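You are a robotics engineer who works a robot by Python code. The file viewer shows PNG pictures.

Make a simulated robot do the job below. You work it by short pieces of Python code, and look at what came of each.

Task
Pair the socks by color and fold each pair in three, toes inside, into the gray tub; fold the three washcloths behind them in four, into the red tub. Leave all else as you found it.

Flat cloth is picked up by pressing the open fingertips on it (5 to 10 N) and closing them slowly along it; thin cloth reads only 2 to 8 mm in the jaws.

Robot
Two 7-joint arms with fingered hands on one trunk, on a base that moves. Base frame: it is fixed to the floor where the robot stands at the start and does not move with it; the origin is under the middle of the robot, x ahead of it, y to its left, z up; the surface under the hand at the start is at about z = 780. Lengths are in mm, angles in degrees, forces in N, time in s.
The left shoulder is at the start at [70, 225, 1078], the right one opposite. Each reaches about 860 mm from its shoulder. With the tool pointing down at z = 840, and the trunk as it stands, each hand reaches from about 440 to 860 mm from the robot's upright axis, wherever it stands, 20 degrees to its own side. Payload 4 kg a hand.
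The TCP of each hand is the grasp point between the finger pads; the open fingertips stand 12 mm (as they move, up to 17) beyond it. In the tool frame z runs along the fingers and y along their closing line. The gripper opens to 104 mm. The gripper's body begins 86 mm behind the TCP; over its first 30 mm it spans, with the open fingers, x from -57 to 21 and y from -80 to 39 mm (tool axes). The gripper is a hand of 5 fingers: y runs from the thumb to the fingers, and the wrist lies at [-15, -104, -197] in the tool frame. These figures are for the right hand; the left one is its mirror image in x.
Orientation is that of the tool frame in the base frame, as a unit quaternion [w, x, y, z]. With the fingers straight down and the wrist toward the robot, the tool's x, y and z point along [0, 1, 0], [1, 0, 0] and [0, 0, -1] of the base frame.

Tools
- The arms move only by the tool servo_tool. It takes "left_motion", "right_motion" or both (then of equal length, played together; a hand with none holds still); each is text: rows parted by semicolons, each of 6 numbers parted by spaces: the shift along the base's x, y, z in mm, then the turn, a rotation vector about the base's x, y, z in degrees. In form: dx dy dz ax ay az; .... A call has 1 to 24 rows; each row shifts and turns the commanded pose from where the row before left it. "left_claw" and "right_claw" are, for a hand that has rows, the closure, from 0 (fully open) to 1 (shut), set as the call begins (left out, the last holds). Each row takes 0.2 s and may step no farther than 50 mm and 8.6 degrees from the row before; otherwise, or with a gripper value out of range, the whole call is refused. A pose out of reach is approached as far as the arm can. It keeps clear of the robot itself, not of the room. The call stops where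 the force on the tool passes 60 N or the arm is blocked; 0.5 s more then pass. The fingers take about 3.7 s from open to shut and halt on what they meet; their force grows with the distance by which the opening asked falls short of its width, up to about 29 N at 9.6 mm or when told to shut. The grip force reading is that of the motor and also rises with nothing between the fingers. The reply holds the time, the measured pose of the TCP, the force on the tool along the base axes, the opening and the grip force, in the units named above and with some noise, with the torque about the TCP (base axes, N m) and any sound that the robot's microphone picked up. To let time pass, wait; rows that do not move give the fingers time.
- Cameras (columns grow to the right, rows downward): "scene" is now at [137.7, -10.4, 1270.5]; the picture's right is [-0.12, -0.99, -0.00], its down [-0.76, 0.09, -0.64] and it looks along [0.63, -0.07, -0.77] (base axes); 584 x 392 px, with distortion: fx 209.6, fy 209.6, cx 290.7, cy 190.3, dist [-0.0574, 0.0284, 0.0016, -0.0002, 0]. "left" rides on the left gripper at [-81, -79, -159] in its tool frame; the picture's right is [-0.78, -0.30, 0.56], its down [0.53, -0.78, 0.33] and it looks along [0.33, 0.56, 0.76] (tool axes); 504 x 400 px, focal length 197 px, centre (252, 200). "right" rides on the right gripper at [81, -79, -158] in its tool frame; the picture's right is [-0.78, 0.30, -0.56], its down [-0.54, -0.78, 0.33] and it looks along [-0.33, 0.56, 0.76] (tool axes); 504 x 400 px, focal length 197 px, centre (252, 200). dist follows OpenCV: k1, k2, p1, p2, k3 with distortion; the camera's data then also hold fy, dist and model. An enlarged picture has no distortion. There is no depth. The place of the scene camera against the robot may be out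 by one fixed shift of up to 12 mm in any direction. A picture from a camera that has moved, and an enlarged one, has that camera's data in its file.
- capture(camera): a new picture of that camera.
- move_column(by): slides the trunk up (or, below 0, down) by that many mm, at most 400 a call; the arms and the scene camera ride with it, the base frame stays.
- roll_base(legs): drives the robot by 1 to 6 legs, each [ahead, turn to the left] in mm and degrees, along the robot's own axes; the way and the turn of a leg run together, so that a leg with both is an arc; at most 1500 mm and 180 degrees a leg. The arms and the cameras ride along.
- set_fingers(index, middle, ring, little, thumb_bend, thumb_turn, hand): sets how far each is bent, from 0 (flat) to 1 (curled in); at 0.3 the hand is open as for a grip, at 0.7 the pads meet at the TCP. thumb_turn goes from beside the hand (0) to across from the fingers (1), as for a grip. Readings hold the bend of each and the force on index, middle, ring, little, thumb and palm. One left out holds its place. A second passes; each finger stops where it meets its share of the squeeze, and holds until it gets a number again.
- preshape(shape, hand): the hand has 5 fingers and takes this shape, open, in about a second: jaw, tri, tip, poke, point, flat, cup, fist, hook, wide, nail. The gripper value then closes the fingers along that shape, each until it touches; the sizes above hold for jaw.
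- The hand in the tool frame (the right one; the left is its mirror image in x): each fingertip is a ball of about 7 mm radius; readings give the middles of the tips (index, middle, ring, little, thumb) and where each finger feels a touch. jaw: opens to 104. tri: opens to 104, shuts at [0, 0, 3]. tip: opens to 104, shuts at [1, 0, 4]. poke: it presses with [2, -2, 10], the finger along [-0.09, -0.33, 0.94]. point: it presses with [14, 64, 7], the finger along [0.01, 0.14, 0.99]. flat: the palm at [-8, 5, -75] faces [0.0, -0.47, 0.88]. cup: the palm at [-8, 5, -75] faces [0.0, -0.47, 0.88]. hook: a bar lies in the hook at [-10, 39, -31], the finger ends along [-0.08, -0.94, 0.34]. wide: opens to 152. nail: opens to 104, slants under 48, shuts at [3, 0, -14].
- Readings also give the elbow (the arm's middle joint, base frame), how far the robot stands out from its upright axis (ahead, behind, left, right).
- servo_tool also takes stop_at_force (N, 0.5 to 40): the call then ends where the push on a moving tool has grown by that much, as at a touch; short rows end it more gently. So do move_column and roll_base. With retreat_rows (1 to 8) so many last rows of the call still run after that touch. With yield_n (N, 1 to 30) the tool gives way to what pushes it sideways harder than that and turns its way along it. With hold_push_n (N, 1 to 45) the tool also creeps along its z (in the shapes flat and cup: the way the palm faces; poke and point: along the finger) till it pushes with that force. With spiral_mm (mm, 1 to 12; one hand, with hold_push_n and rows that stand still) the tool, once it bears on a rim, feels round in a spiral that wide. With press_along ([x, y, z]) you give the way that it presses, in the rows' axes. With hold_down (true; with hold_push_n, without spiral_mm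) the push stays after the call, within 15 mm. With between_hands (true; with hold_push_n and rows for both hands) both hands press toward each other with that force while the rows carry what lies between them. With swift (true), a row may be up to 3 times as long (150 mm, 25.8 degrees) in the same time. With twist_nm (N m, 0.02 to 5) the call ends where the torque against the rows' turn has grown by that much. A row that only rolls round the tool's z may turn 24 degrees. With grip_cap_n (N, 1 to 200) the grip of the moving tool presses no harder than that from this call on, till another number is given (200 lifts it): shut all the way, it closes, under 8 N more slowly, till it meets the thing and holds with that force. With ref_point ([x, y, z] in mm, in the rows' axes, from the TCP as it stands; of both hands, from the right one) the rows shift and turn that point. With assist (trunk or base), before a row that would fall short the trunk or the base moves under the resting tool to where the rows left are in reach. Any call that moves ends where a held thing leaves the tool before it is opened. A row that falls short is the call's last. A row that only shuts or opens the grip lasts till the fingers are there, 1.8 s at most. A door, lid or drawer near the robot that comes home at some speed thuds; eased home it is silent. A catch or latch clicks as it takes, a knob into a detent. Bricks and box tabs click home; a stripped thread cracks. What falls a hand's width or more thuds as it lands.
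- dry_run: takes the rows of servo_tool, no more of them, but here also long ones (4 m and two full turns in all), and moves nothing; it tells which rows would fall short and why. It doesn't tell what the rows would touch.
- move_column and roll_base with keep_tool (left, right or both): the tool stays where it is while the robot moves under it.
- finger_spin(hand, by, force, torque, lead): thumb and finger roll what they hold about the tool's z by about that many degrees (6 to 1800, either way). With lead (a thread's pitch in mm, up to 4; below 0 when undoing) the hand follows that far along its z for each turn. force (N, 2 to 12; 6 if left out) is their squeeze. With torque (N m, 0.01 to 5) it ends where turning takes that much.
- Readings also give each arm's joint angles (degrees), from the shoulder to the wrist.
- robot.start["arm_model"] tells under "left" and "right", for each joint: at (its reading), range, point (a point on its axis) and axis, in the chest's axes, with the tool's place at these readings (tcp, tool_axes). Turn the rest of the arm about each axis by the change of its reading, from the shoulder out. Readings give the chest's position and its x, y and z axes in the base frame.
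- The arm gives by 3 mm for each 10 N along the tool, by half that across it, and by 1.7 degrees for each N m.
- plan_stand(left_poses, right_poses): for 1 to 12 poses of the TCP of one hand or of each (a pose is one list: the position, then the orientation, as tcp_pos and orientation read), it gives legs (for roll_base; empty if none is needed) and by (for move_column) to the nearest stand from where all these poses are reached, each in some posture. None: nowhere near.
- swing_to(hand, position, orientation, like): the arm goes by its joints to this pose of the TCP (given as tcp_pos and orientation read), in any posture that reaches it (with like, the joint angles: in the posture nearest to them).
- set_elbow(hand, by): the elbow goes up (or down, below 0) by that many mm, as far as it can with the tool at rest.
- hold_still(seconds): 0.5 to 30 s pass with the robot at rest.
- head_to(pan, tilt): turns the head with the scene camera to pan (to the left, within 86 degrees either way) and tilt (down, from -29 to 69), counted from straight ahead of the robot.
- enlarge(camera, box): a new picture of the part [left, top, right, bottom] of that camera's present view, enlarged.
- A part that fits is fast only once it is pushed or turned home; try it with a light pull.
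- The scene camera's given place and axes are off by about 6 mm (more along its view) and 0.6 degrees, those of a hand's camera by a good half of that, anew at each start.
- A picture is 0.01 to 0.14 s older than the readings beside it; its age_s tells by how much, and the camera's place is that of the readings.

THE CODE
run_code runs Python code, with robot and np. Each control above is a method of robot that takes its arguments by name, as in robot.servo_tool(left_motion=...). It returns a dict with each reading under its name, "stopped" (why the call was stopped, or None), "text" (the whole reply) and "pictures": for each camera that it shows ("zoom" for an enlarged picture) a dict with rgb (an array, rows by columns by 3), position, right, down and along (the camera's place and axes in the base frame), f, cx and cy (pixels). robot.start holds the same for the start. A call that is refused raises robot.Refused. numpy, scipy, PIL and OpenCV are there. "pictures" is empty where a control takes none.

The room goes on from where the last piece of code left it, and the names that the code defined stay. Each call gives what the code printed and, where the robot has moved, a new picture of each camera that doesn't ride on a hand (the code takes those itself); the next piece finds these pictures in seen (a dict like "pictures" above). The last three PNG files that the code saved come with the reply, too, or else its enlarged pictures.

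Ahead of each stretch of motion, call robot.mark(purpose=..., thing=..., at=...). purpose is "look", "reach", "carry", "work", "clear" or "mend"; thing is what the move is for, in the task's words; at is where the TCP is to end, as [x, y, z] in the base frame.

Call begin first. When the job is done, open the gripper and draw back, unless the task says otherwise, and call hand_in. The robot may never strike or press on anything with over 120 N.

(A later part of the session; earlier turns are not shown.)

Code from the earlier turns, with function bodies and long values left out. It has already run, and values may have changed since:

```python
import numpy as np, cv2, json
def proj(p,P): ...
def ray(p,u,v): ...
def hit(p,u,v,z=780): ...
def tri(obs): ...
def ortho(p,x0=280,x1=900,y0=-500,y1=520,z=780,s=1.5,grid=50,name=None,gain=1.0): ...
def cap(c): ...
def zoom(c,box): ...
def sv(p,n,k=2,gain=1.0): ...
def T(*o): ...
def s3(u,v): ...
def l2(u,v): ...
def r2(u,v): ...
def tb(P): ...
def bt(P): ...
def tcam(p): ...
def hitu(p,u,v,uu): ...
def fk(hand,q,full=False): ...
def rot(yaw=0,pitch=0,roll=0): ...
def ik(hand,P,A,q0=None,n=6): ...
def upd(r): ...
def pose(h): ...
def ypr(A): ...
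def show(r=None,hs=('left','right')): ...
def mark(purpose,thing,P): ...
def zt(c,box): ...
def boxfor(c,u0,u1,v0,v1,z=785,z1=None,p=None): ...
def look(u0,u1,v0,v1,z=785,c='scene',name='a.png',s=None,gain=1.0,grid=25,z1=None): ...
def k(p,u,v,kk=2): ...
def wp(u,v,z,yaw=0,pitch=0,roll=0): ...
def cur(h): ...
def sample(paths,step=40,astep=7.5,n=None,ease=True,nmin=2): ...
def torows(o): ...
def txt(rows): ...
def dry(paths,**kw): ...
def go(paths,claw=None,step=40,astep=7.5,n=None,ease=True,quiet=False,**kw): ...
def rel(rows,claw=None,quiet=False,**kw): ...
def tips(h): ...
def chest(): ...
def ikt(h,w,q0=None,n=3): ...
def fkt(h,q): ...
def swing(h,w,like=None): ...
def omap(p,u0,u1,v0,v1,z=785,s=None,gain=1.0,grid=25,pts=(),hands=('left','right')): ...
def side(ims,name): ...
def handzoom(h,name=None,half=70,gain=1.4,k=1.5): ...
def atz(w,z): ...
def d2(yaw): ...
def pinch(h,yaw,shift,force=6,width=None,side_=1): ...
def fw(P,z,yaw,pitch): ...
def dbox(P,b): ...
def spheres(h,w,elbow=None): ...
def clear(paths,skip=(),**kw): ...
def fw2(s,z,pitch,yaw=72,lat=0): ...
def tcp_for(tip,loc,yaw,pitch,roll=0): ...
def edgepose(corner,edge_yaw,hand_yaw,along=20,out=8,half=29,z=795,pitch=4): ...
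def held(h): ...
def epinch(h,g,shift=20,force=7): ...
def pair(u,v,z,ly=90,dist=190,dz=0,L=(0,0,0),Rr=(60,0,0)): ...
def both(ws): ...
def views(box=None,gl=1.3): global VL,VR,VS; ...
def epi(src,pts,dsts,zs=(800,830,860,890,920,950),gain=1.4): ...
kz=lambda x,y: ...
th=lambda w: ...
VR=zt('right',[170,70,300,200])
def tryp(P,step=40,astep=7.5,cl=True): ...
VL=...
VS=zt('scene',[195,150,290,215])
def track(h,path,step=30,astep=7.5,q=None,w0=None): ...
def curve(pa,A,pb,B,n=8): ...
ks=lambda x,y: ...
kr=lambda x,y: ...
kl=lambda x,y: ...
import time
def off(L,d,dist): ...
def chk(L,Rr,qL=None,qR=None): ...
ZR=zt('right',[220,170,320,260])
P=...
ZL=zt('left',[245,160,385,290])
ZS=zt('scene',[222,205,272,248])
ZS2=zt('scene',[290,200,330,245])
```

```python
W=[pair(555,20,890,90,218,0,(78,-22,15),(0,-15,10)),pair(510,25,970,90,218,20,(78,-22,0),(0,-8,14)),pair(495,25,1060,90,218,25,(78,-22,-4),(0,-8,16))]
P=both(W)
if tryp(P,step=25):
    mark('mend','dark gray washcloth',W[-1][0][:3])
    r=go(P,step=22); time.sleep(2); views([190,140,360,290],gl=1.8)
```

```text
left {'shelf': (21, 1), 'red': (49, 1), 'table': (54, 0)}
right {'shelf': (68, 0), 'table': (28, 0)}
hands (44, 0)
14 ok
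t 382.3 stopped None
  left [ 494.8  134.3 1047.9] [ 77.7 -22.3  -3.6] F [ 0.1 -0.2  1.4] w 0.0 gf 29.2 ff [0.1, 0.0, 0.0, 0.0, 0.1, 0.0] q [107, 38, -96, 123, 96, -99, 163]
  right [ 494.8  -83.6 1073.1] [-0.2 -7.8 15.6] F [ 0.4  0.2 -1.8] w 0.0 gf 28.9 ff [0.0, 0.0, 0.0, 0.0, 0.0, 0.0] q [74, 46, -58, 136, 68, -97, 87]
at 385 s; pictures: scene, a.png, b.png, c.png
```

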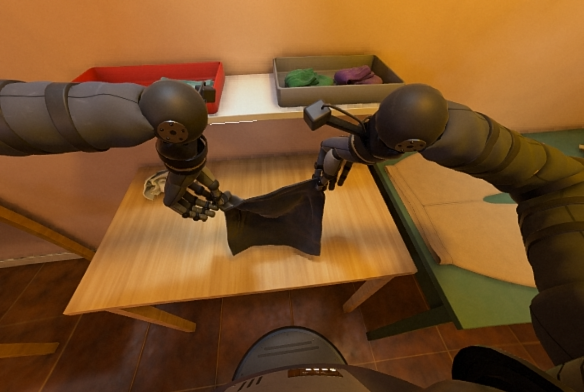

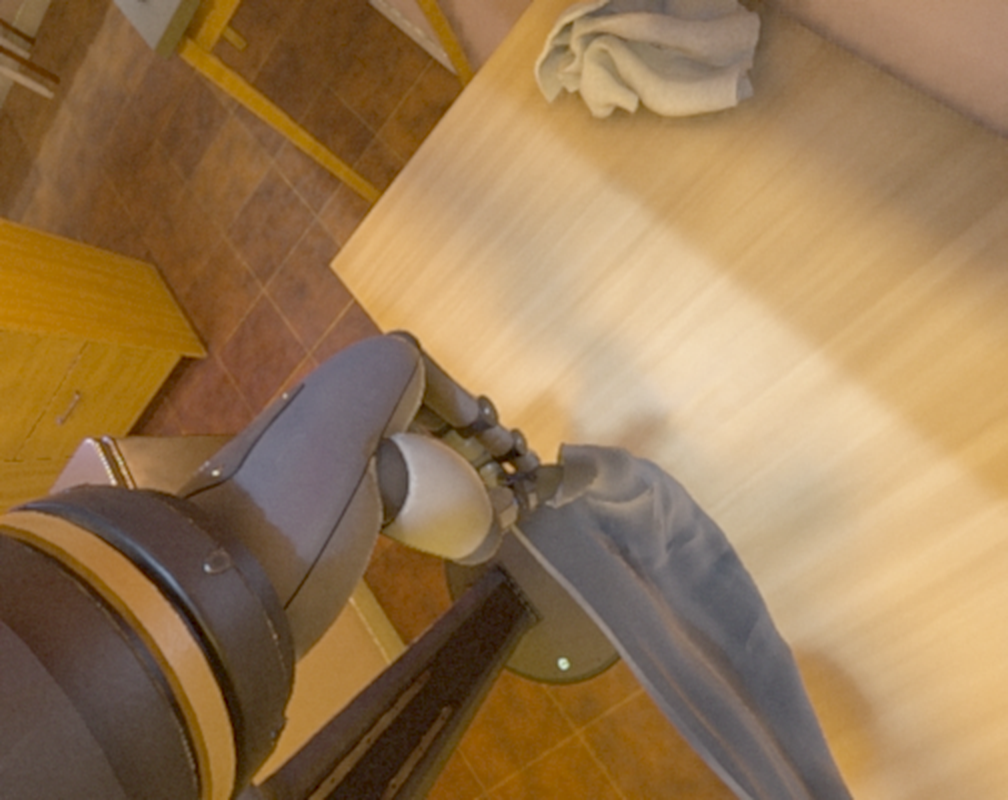

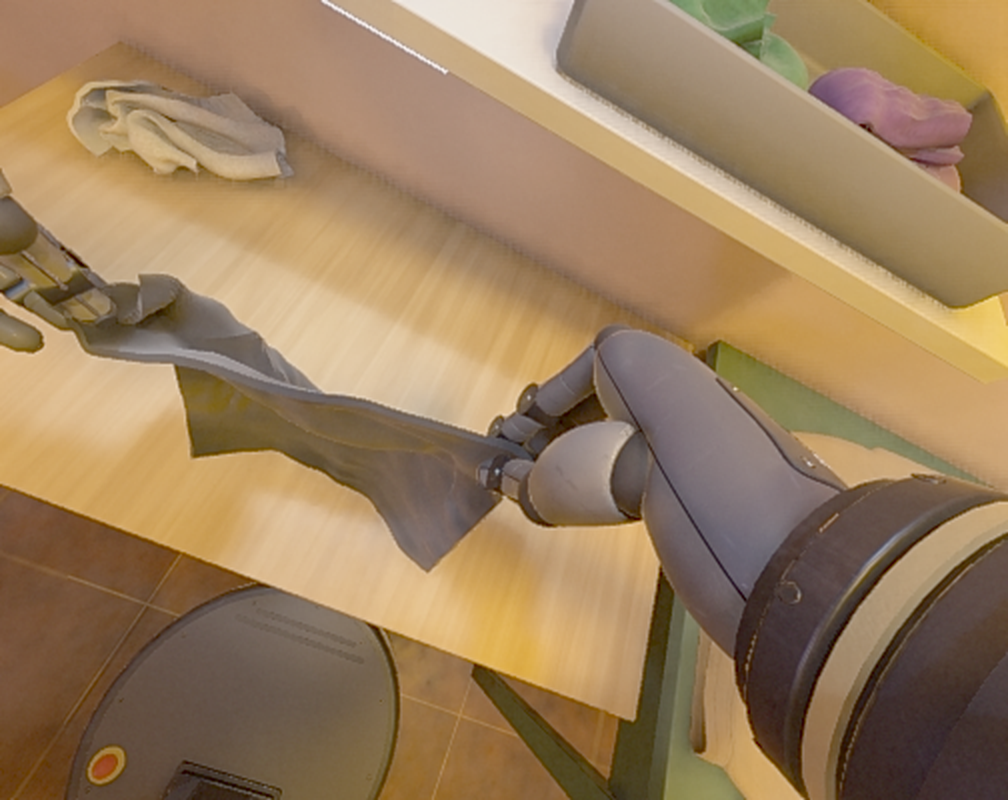

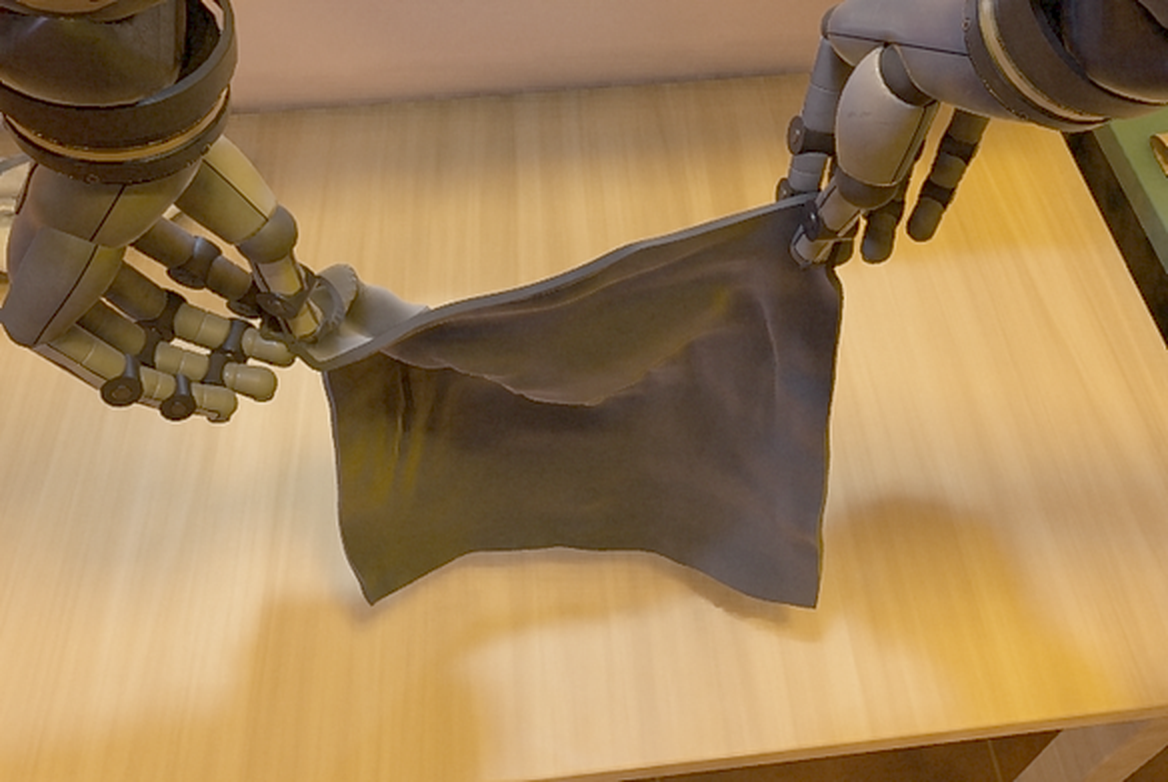

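```python
T(k(VS,371,605),k(VR,192,457)); T(k(VS,816,608),k(VR,428,572))
E=curve(VS,[(470,551),(560,547),(650,551),(735,589)],VR,[(192,457),(272,451),(320,470),(365,494),(400,545),(428,572)])
```

```text
[458. 135. 850.] [array([-2.6, -1.5]), array([1.1, 1.4])]
[ 444. -104.  811.] [array([-3.6, -0.1]), array([1.6, 1.1])]
[470. 551.] [280. 454.] [494.  85. 823.] 0.4
[560. 547.] [329. 475.] [495.  34. 815.] 0.5
[650. 551.] [371. 503.] [485. -17. 819.] 0.9
[735. 589.] [401. 546.] [458. -63. 816.] 0.1
at 385 s; pictures: none, as the robot has not moved
```

```python
W=[pair(508,25,1033,90,218,35,(78,-22,-6),(0,-4,16)),pair(540,25,1000,90,218,38,(78,-22,-10),(0,0,16)),pair(578,25,948,90,218,38,(78,-22,-16),(0,6,16)),pair(600,25,888,90,218,35,(78,-22,-20),(0,10,15))]
P=both(W)
if tryp(P,step=20):
    mark('work','dark gray washcloth',W[-1][0][:3])
    r=go(P,step=18); views([200,160,350,280],gl=1.8)
```

```text
left {'shelf': (47, 5), 'red': (58, 5)}
right {}
hands (89, 1)
13 ok
t 388.9 stopped None
  left [600.1 132.  869.6] [ 78.2 -21.9 -20.2] F [0. 1. 1.] w 0.0 gf 29.1 ff [0.1, 0.1, 0.0, 0.0, 0.0, 0.0] q [87, 32, -111, 108, 58, -79, 172]
  right [599.8 -82.6 904.9] [-0.3  9.9 15.3] F [ 0.1 -0.3  0.9] w 0.0 gf 29.1 ff [0.0, 0.0, 0.0, 0.1, 0.0, 0.1] q [52, 46, -73, 121, 20, -67, 83]
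at 389 s; pictures: scene, a.png, b.png, c.png
```

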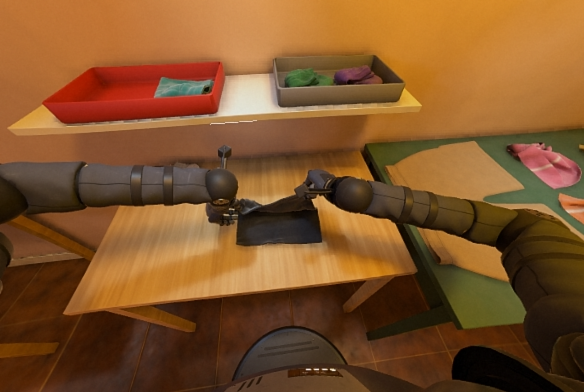

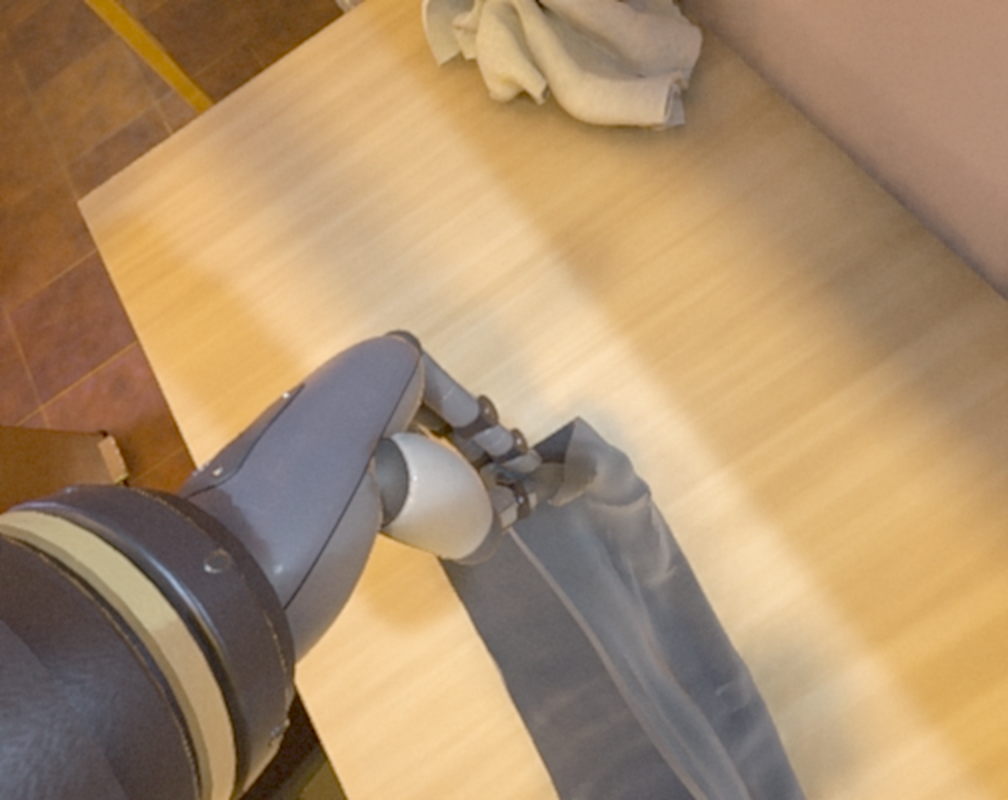

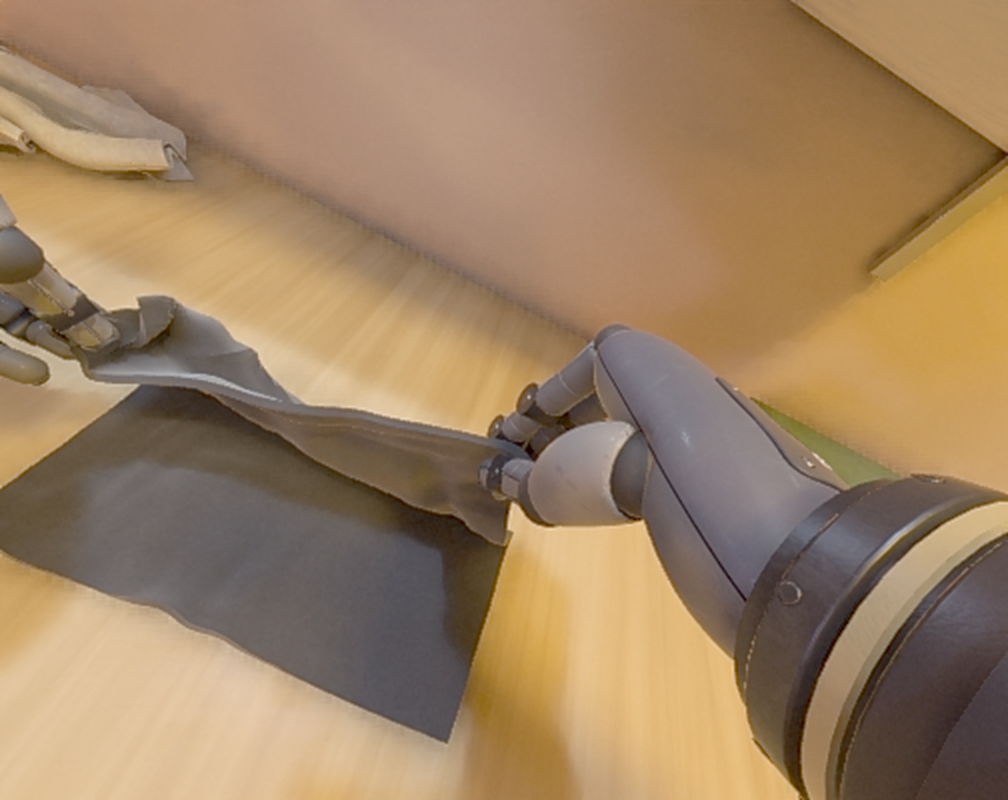

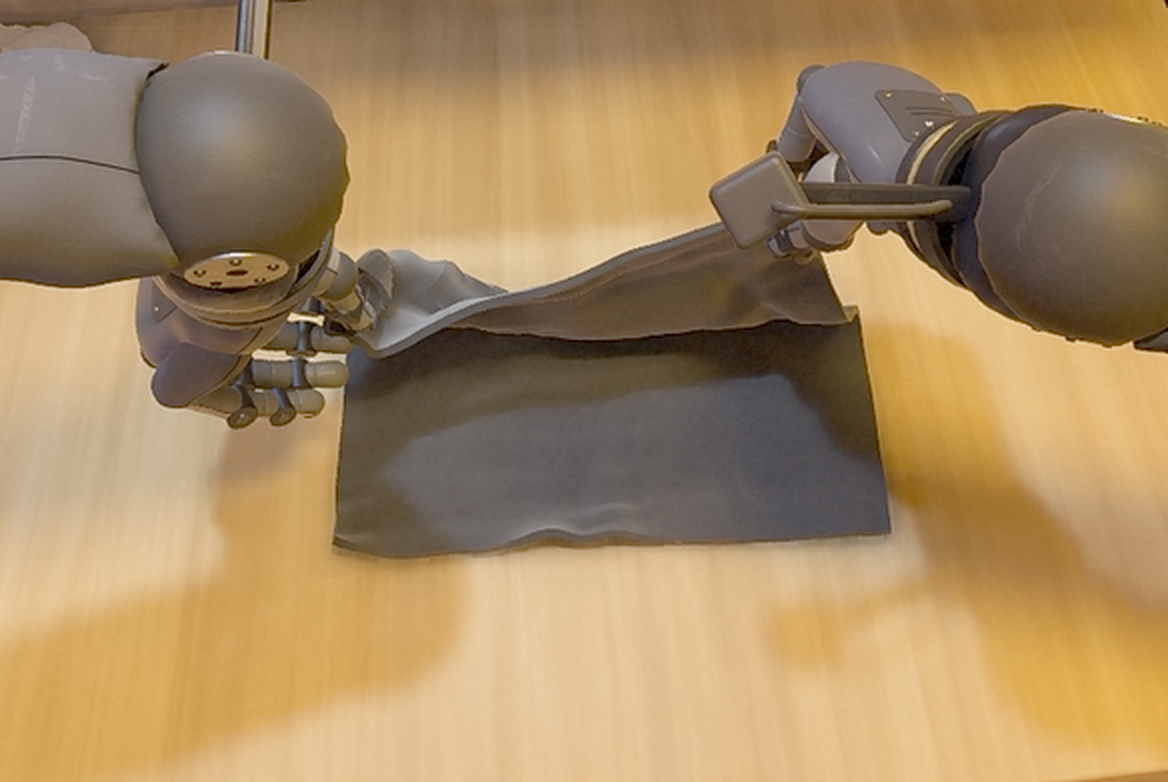

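```python
side([omap(p,450,700,-170,200,784,gain=1.8,s=1.75) for p in (VS,VR,VL)],'a.png')
for p,xy in [(VS,(334,543)),(VS,(890,532)),(VR,(447,743)),(VS,(858,308)),(VR,(512,533)),(VL,(578,417))]:
    q=k(p,*xy); print(hit(p,q[1],q[2],784).round(0))
T(k(VS,842,324),k(VR,505,546))
ZR=zt('right',[200,200,290,300]); sv(ZR,'b.png',gain=2,k=1.5)
```

```text
[527. 142. 784.]
[ 502. -130.  784.]
[ 505. -124.  784.]
[ 637. -140.  784.]
[ 635. -133.  784.]
[653. 142. 784.]
[ 614. -125.  803.] [array([-0.3,  0.3]), array([ 0.3, -0. ])]
at 389 s; pictures: a.png, b.png
```

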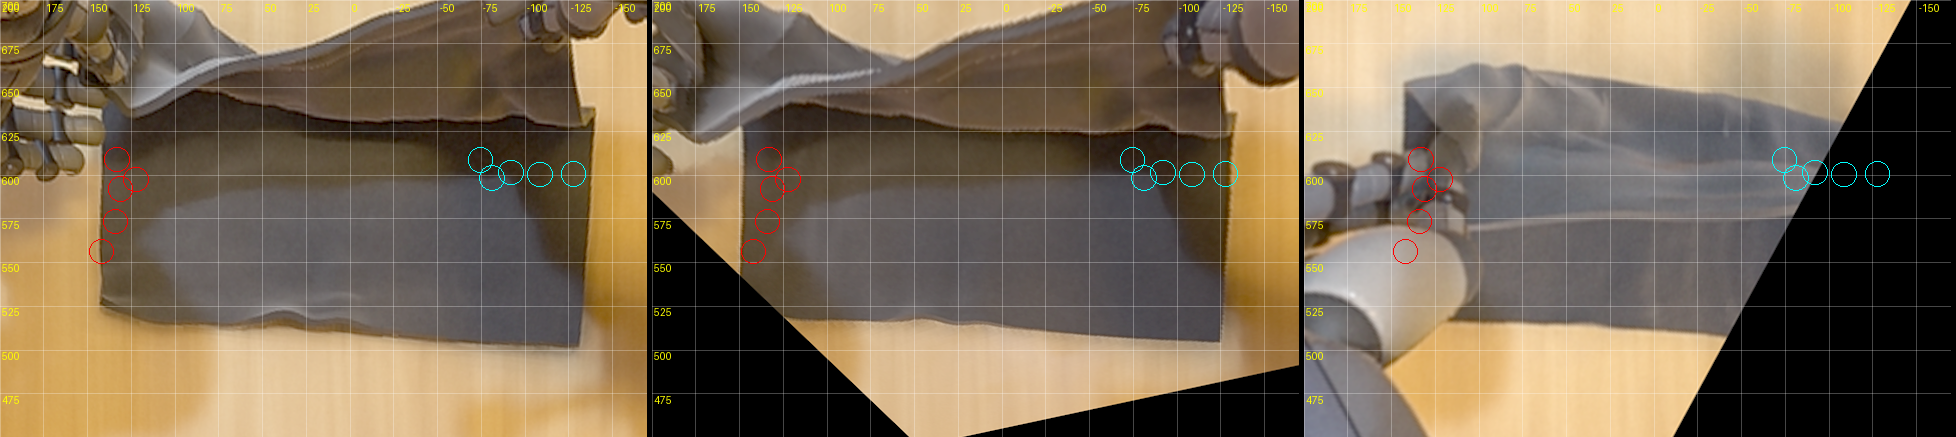

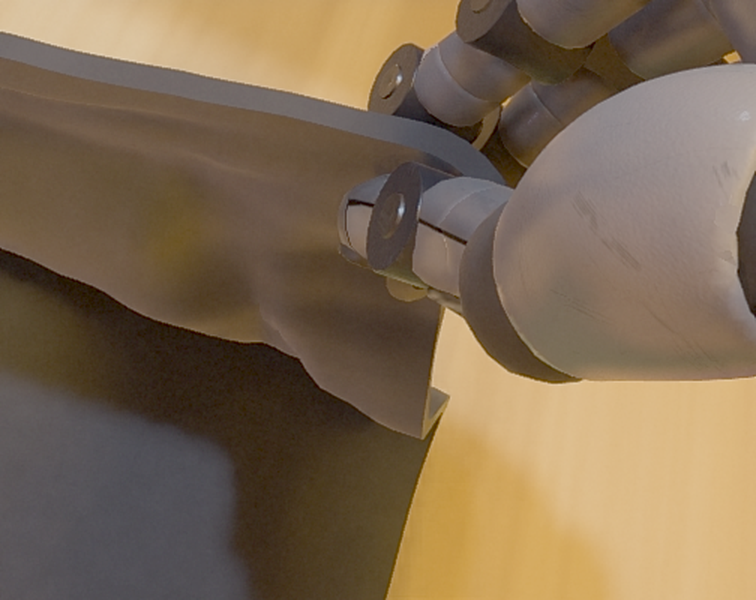

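```python
P={'left':[wp(588,124,858,76,-27,-12),wp(575,116,840,75,-33,-5),wp(562,110,820,74,-38,0)],
   'right':[wp(575,-92,892,-2,16,11),wp(546,-100,860,-3,23,7),wp(526,-106,816,-4,28,3)]}
if tryp(P,step=20):
    mark('work','dark gray washcloth',P['left'][-1][:3])
    r=go(P,step=16); views([200,170,350,285],gl=1.8)
    side([omap(p,460,700,-170,200,788,gain=1.8,s=1.75) for p in (VS,VR,VL)],'b.png')
```

```text
left {'shelf': (52, 1), 'table': (28, 5)}
right {'table': (66, 5)}
hands (89, 0)
9 ok
t 391.2 stopped None
  left [562.  110.  820.6] [ 74.  -38.2   0.1] F [0.8 1.6 0.8] w 0.0 gf 29.0 ff [0.0, 0.0, 0.0, 0.0, 0.0, 0.0] q [80, 34, -107, 98, 79, -68, 140]
  right [ 525.9 -105.6  816.1] [-3.7 28.   3.3] F [ 0.2  0.6 -0.4] w 0.0 gf 28.6 ff [0.0, 0.0, 0.0, 0.0, 0.1, 0.1] q [32, 43, -86, 123, -31, -81, 96]
at 391 s; pictures: scene, a.png, c.png, b.png
```

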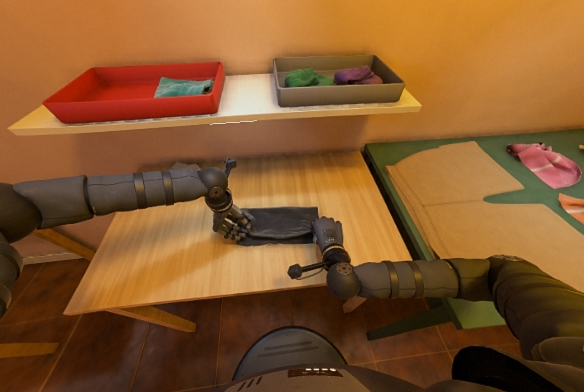

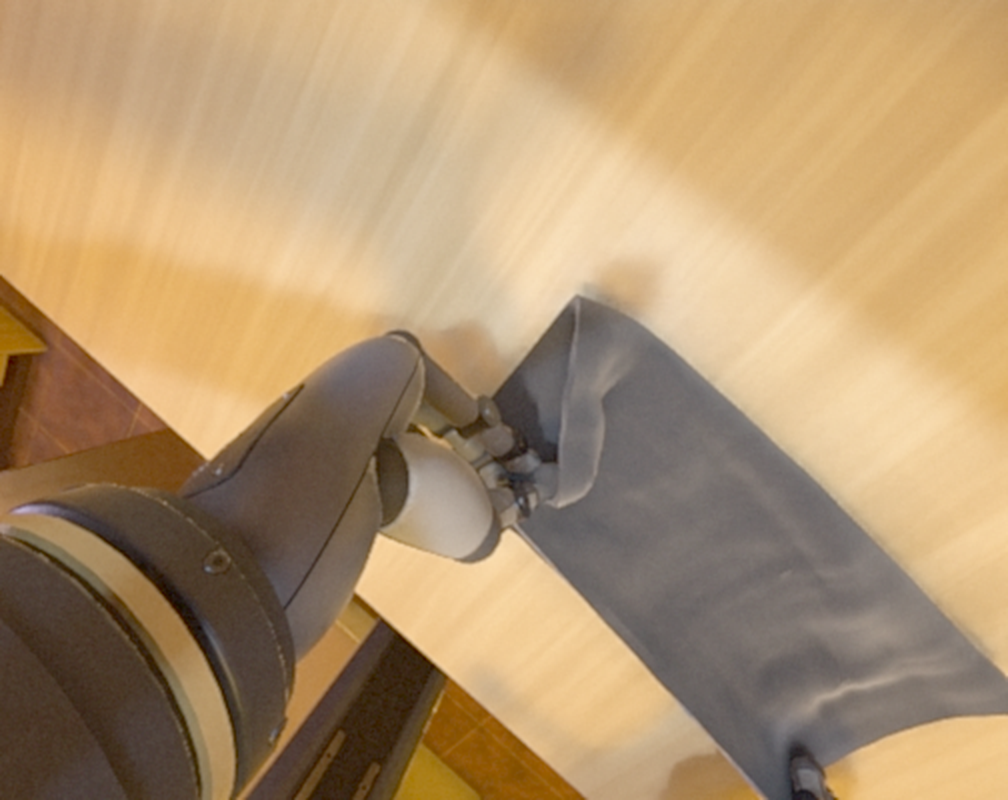

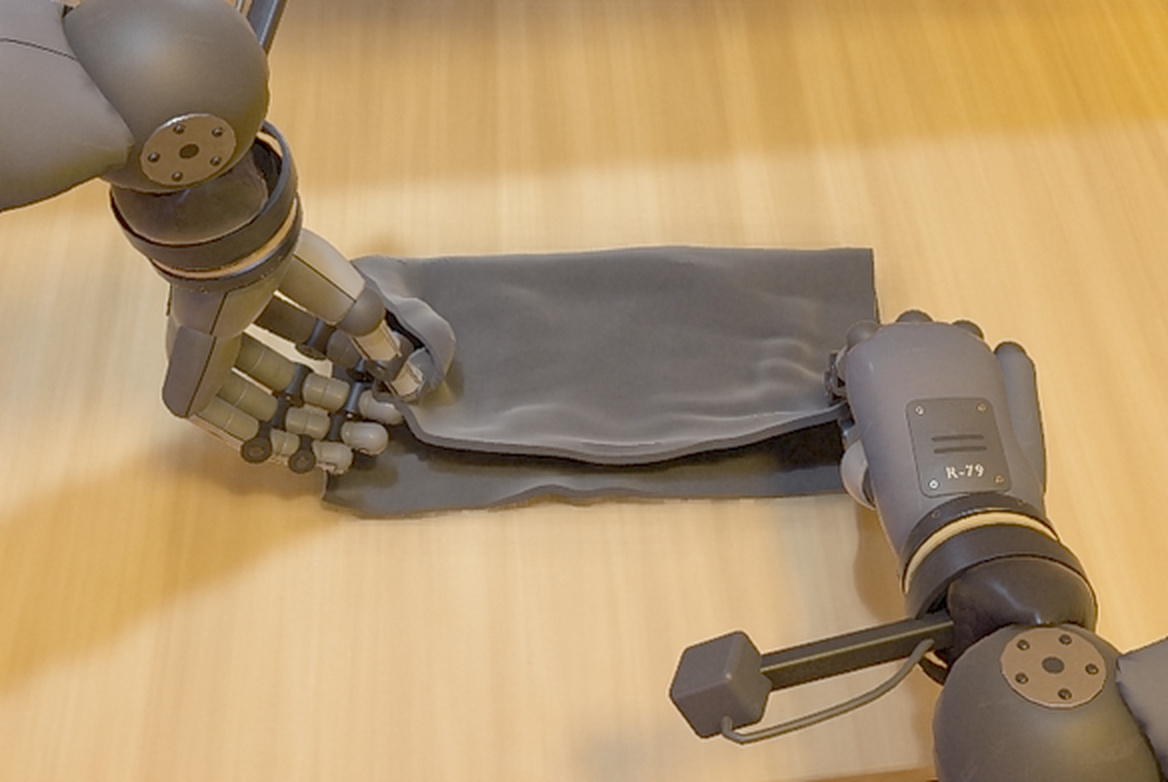

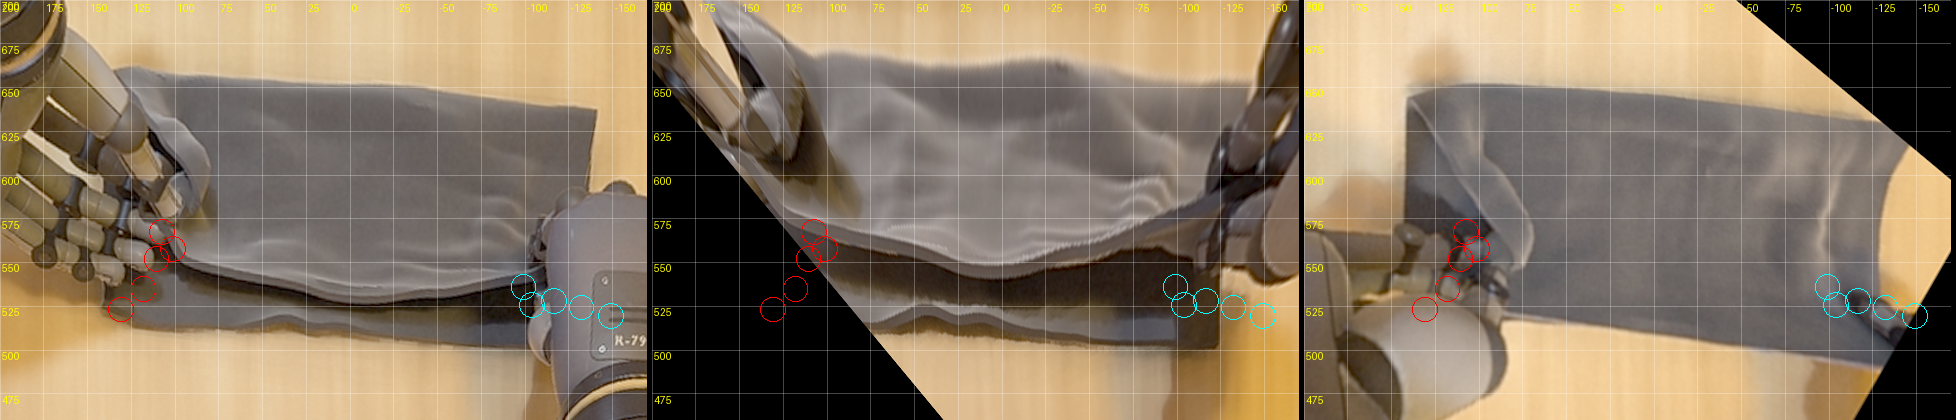

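```python
ZS=zt('scene',[228,202,268,245]); ZL=zt('left',[235,135,335,280])
side([sv(ZS,'a.png',gain=2,k=1.7),sv(ZL,'a.png',gain=1.8,k=1.7)],'a.png')
ZR=zt('right',[0,100,130,230]); sv(ZR,'b.png',gain=1.8,k=1.7)
```

```text
at 391 s; pictures: a.png, b.png
```

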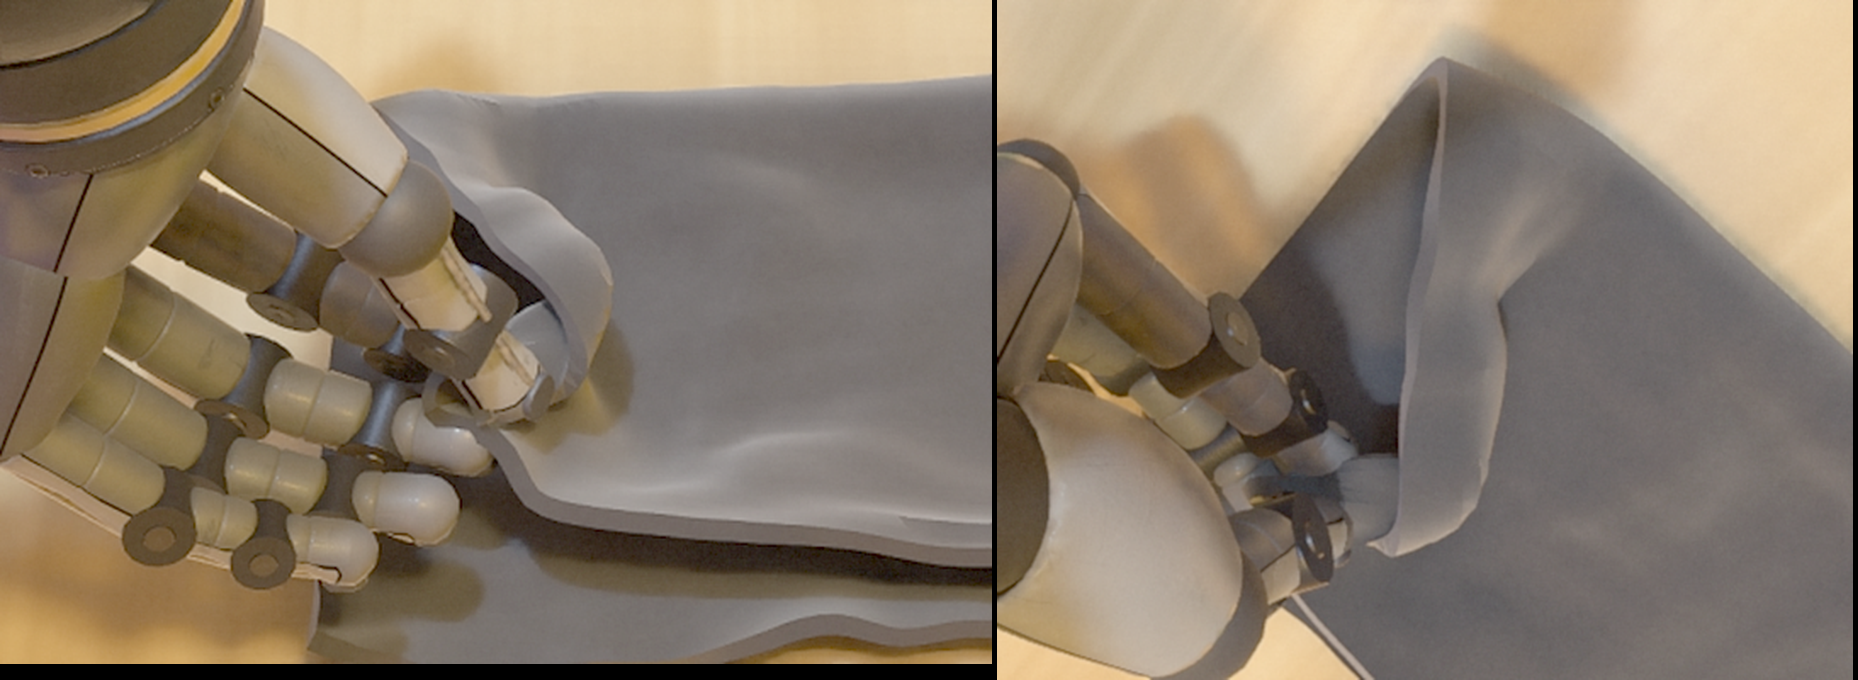

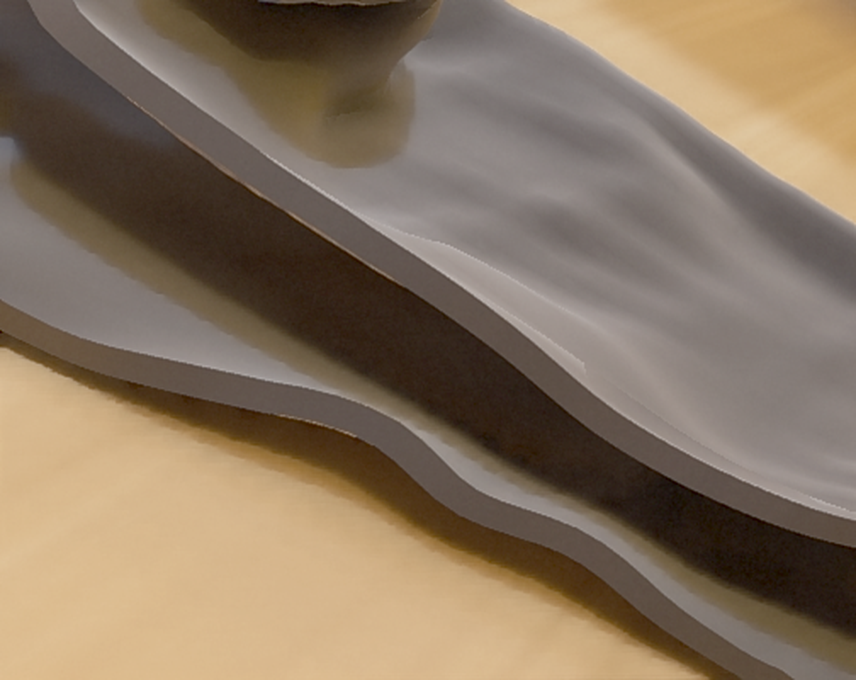

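```python
mark('work','dark gray washcloth',[550,118,820])
r=go({'left':[wp(549,116,820,78,-38,3)],'right':[wp(522,-104,814,-4,28,3)]},n=3,quiet=True)
mark('clear','dark gray washcloth',[545,200,880])
r=rel({'left':[np.array([0,1.5,0.5])]*5,'right':[np.array([0,0,1])]*5},claw={'left':0.72,'right':0.72},quiet=True); print(r['left_grip_width'],r['right_grip_width'])
r=go({'left':[wp(543,150,830,76,-34,3),wp(545,190,880,55,-20,0)],'right':[wp(503,-106,840,-4,26,3),wp(505,-125,885,5,15,3)]},step=18)
views([200,170,350,285],gl=1.8)
side([omap(p,460,700,-170,200,789,gain=1.8,s=1.75) for p in (VS,VR,VL)],'b.png')
```

```text
30.1 30.1
t 395.5 stopped None
  left [544.4 190.6 879.9] [ 54.8 -20.   -0.2] F [0.2 1.5 0.9] w 30.1 gf 0.0 ff [0.0, 0.0, 0.1, 0.0, 0.0, 0.0] q [93, 41, -114, 113, 70, -80, 131]
  right [ 504.5 -124.8  884.9] [ 4.9 15.2  3. ] F [0.5 0.1 0.8] w 30.1 gf 0.0 ff [0.1, 0.0, 0.1, 0.0, 0.1, 0.0] q [42, 54, -80, 138, -1, -78, 83]
at 395 s; pictures: scene, a.png, c.png, b.png
```

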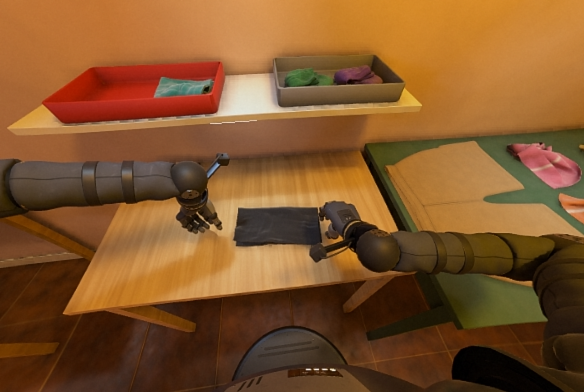

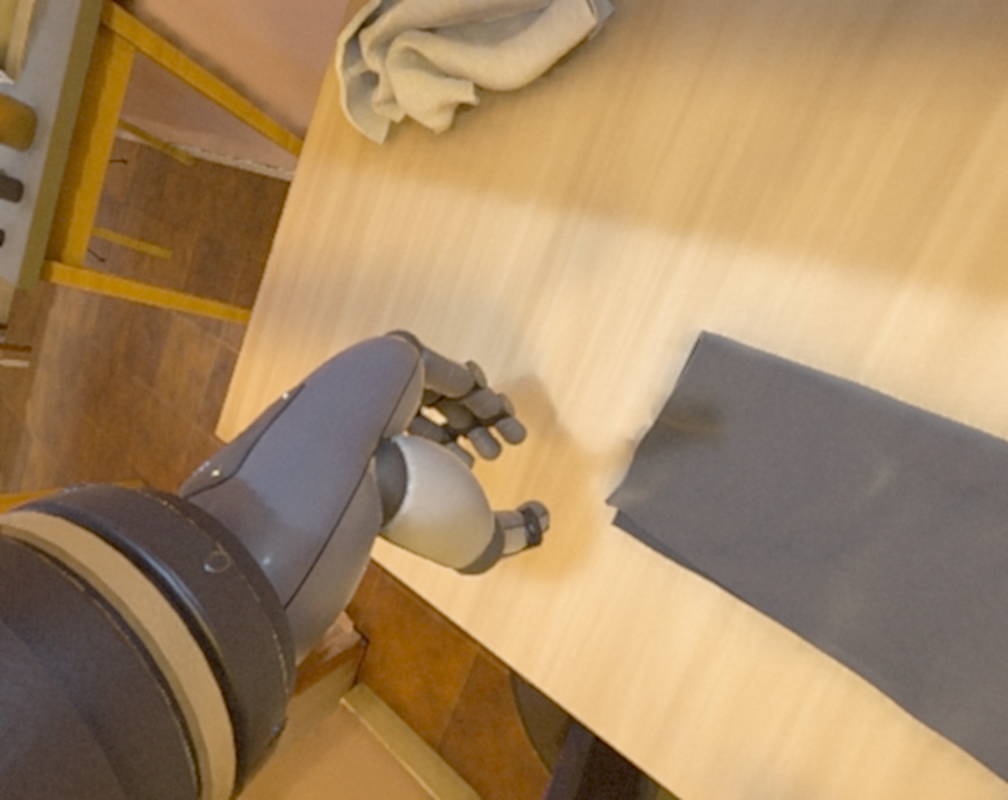

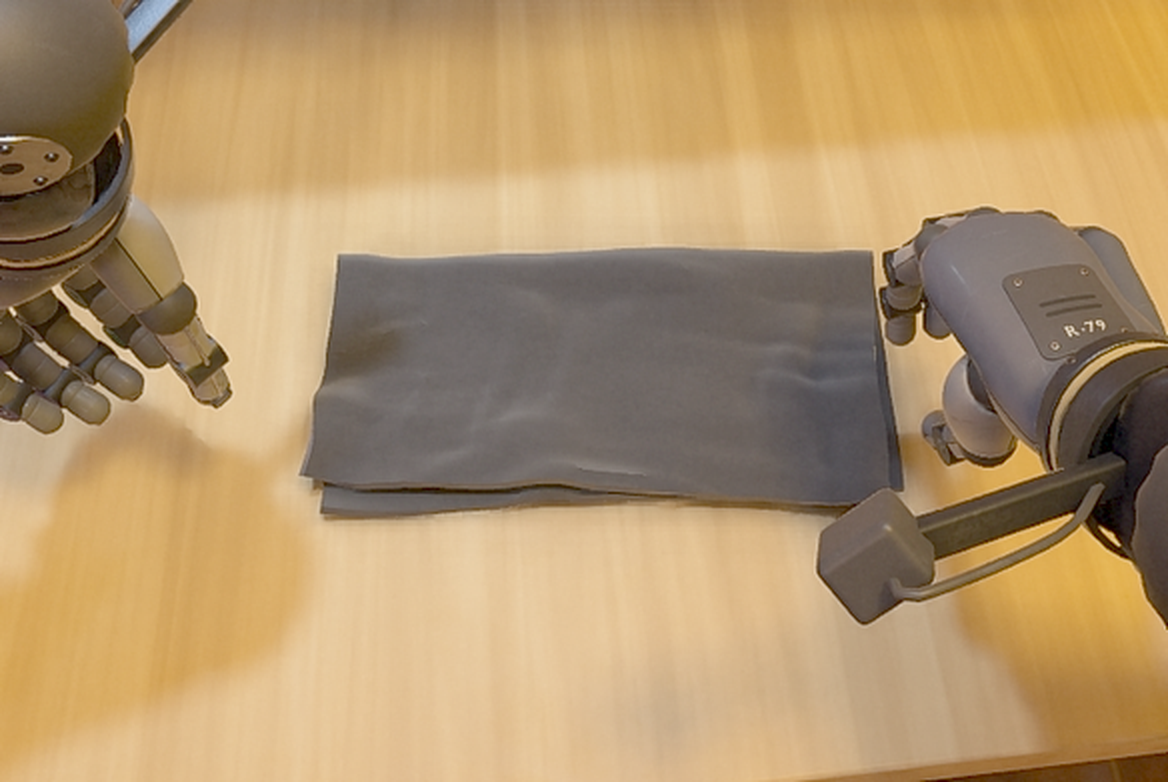

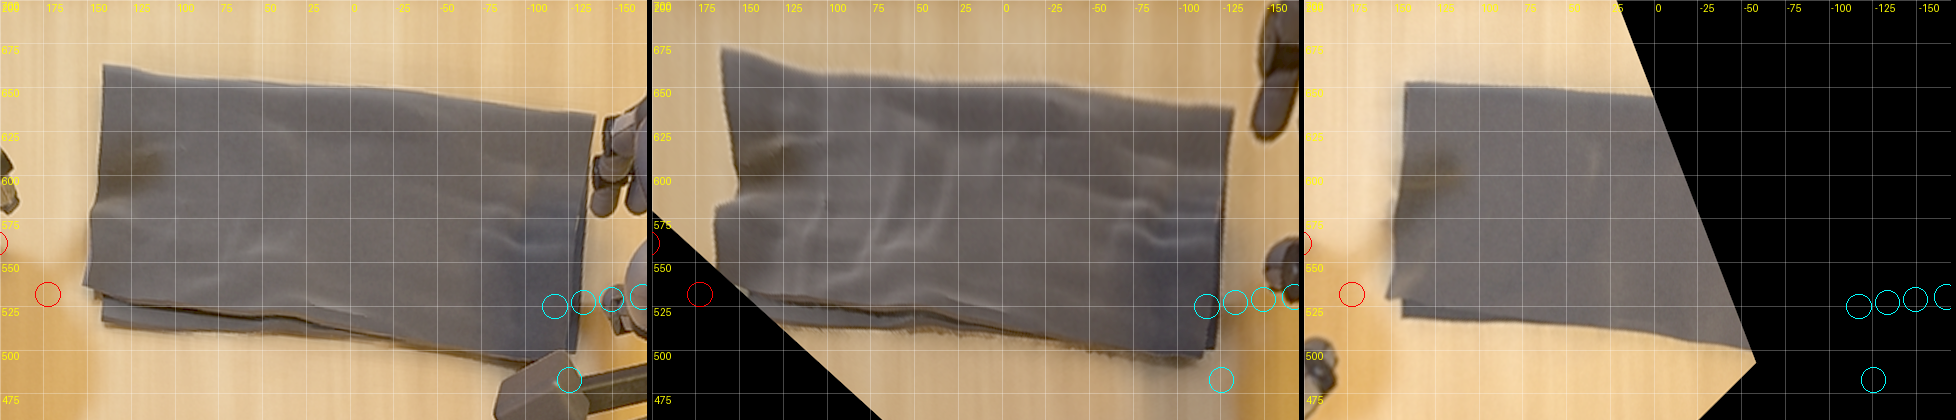

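```python
gL=wp(580,121,838,-92,5,0)
P={'left':[wp(555,175,880,10,-10,0),wp(570,145,868,-45,0,0),gL],'right':[wp(515,-170,890,25,10,2),wp(525,-220,890,48,5,0),wp(535,-265,890,70,0,0)]}
if tryp(P,astep=8.4):
    mark('reach','dark gray washcloth',gL[:3])
    r=go(P,claw={'left':0.52},step=30,astep=8.3)
    VL=tcam(cap('left')); omap(VL,500,670,50,210,786,gain=1.7,s=4,hands=('left',)).save('a.png'); handzoom('left','b.png',half=90,k=2,gain=1.7); print(tips('left').round(0))
```

```text
left {}
right {}
hands (206, 0)
20 ok
t 399.7 stopped None
  left [580.7 120.2 838.2] [-92.3   5.4  -0.1] F [-0.6  0.3  1.2] w 49.0 gf 0.0 ff [0.1, 0.0, 0.0, 0.0, 0.0, 0.0] q [77, 42, -103, 88, 123, -43, -69]
  right [ 535.4 -265.2  890.3] [70.2  0.1 -0.1] F [-1.4  1.  -2.2] w 30.1 gf 0.1 ff [0.1, 0.0, 0.0, 0.0, 0.0, 0.1] q [70, 74, -88, 107, 108, -47, -49]
[[574.  88. 837.]
 [590.  87. 837.]
 [608.  88. 841.]
 [622.  86. 854.]
 [581. 153. 832.]]
at 400 s; pictures: scene, a.png, b.png
```

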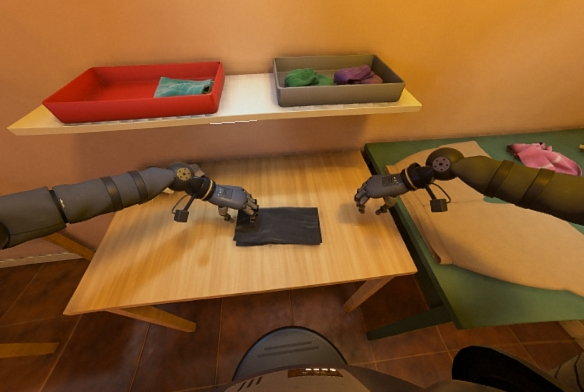

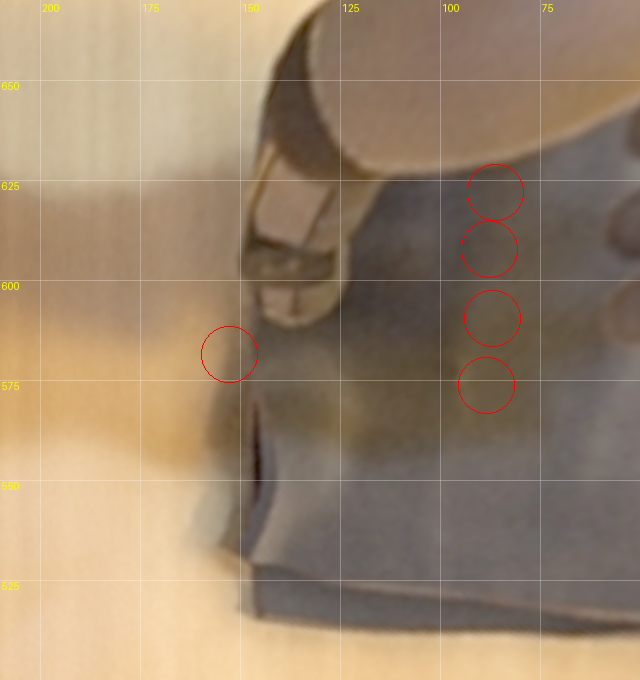

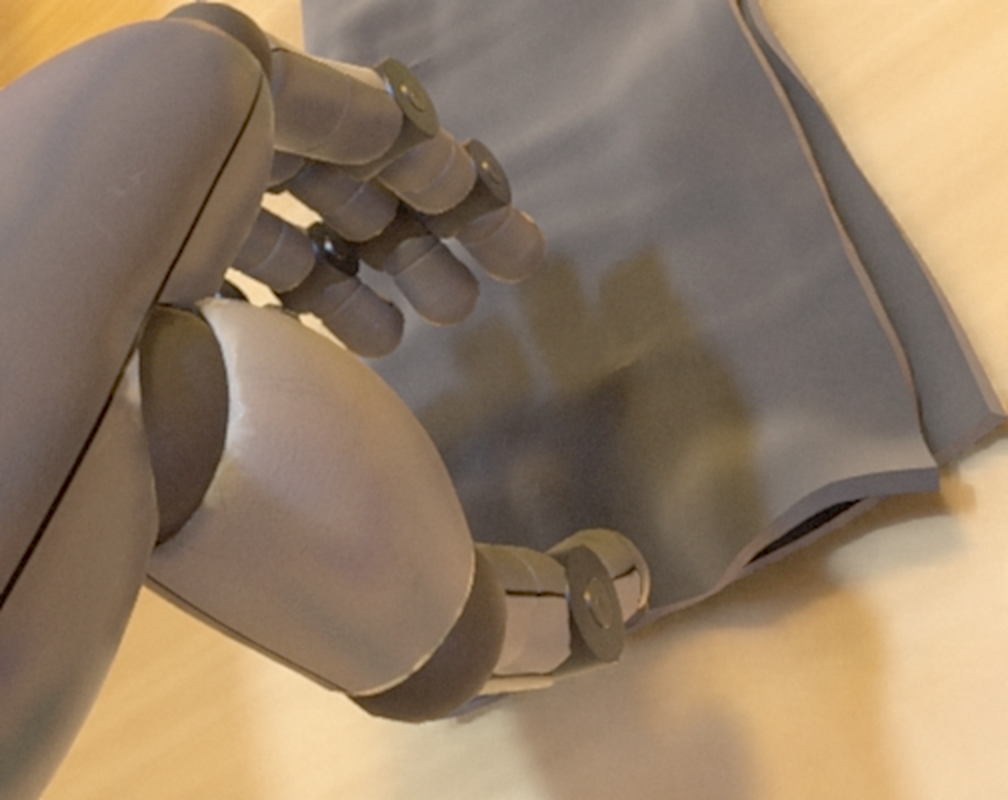

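```python
g=wp(583,125.5,798,-92,7,0)
ok=epinch('left',g,shift=22,force=7)
VS=zt('scene',[215,190,335,265]); omap(VS,460,700,-170,200,789,gain=1.8,s=2.6).save('a.png')
```

```text
t 404.8 stopped None
  left [582.9 103.4 796.8] [-91.6   7.    0.4] F [-0.1  0.6  7. ] w 0.0 gf 29.1 ff [0.0, 0.0, 0.0, 0.1, 0.0, 0.0] q [71, 38, -102, 82, 124, -40, -74]
[[-5.9, 6.1, 5.0], [8.6, 5.8, 3.7], [27.4, 0.7, -0.4], [42.1, 1.9, -11.8], [0.3, -13.9, 2.6]] HELD
at 405 s; pictures: scene, c.png, a.png
```

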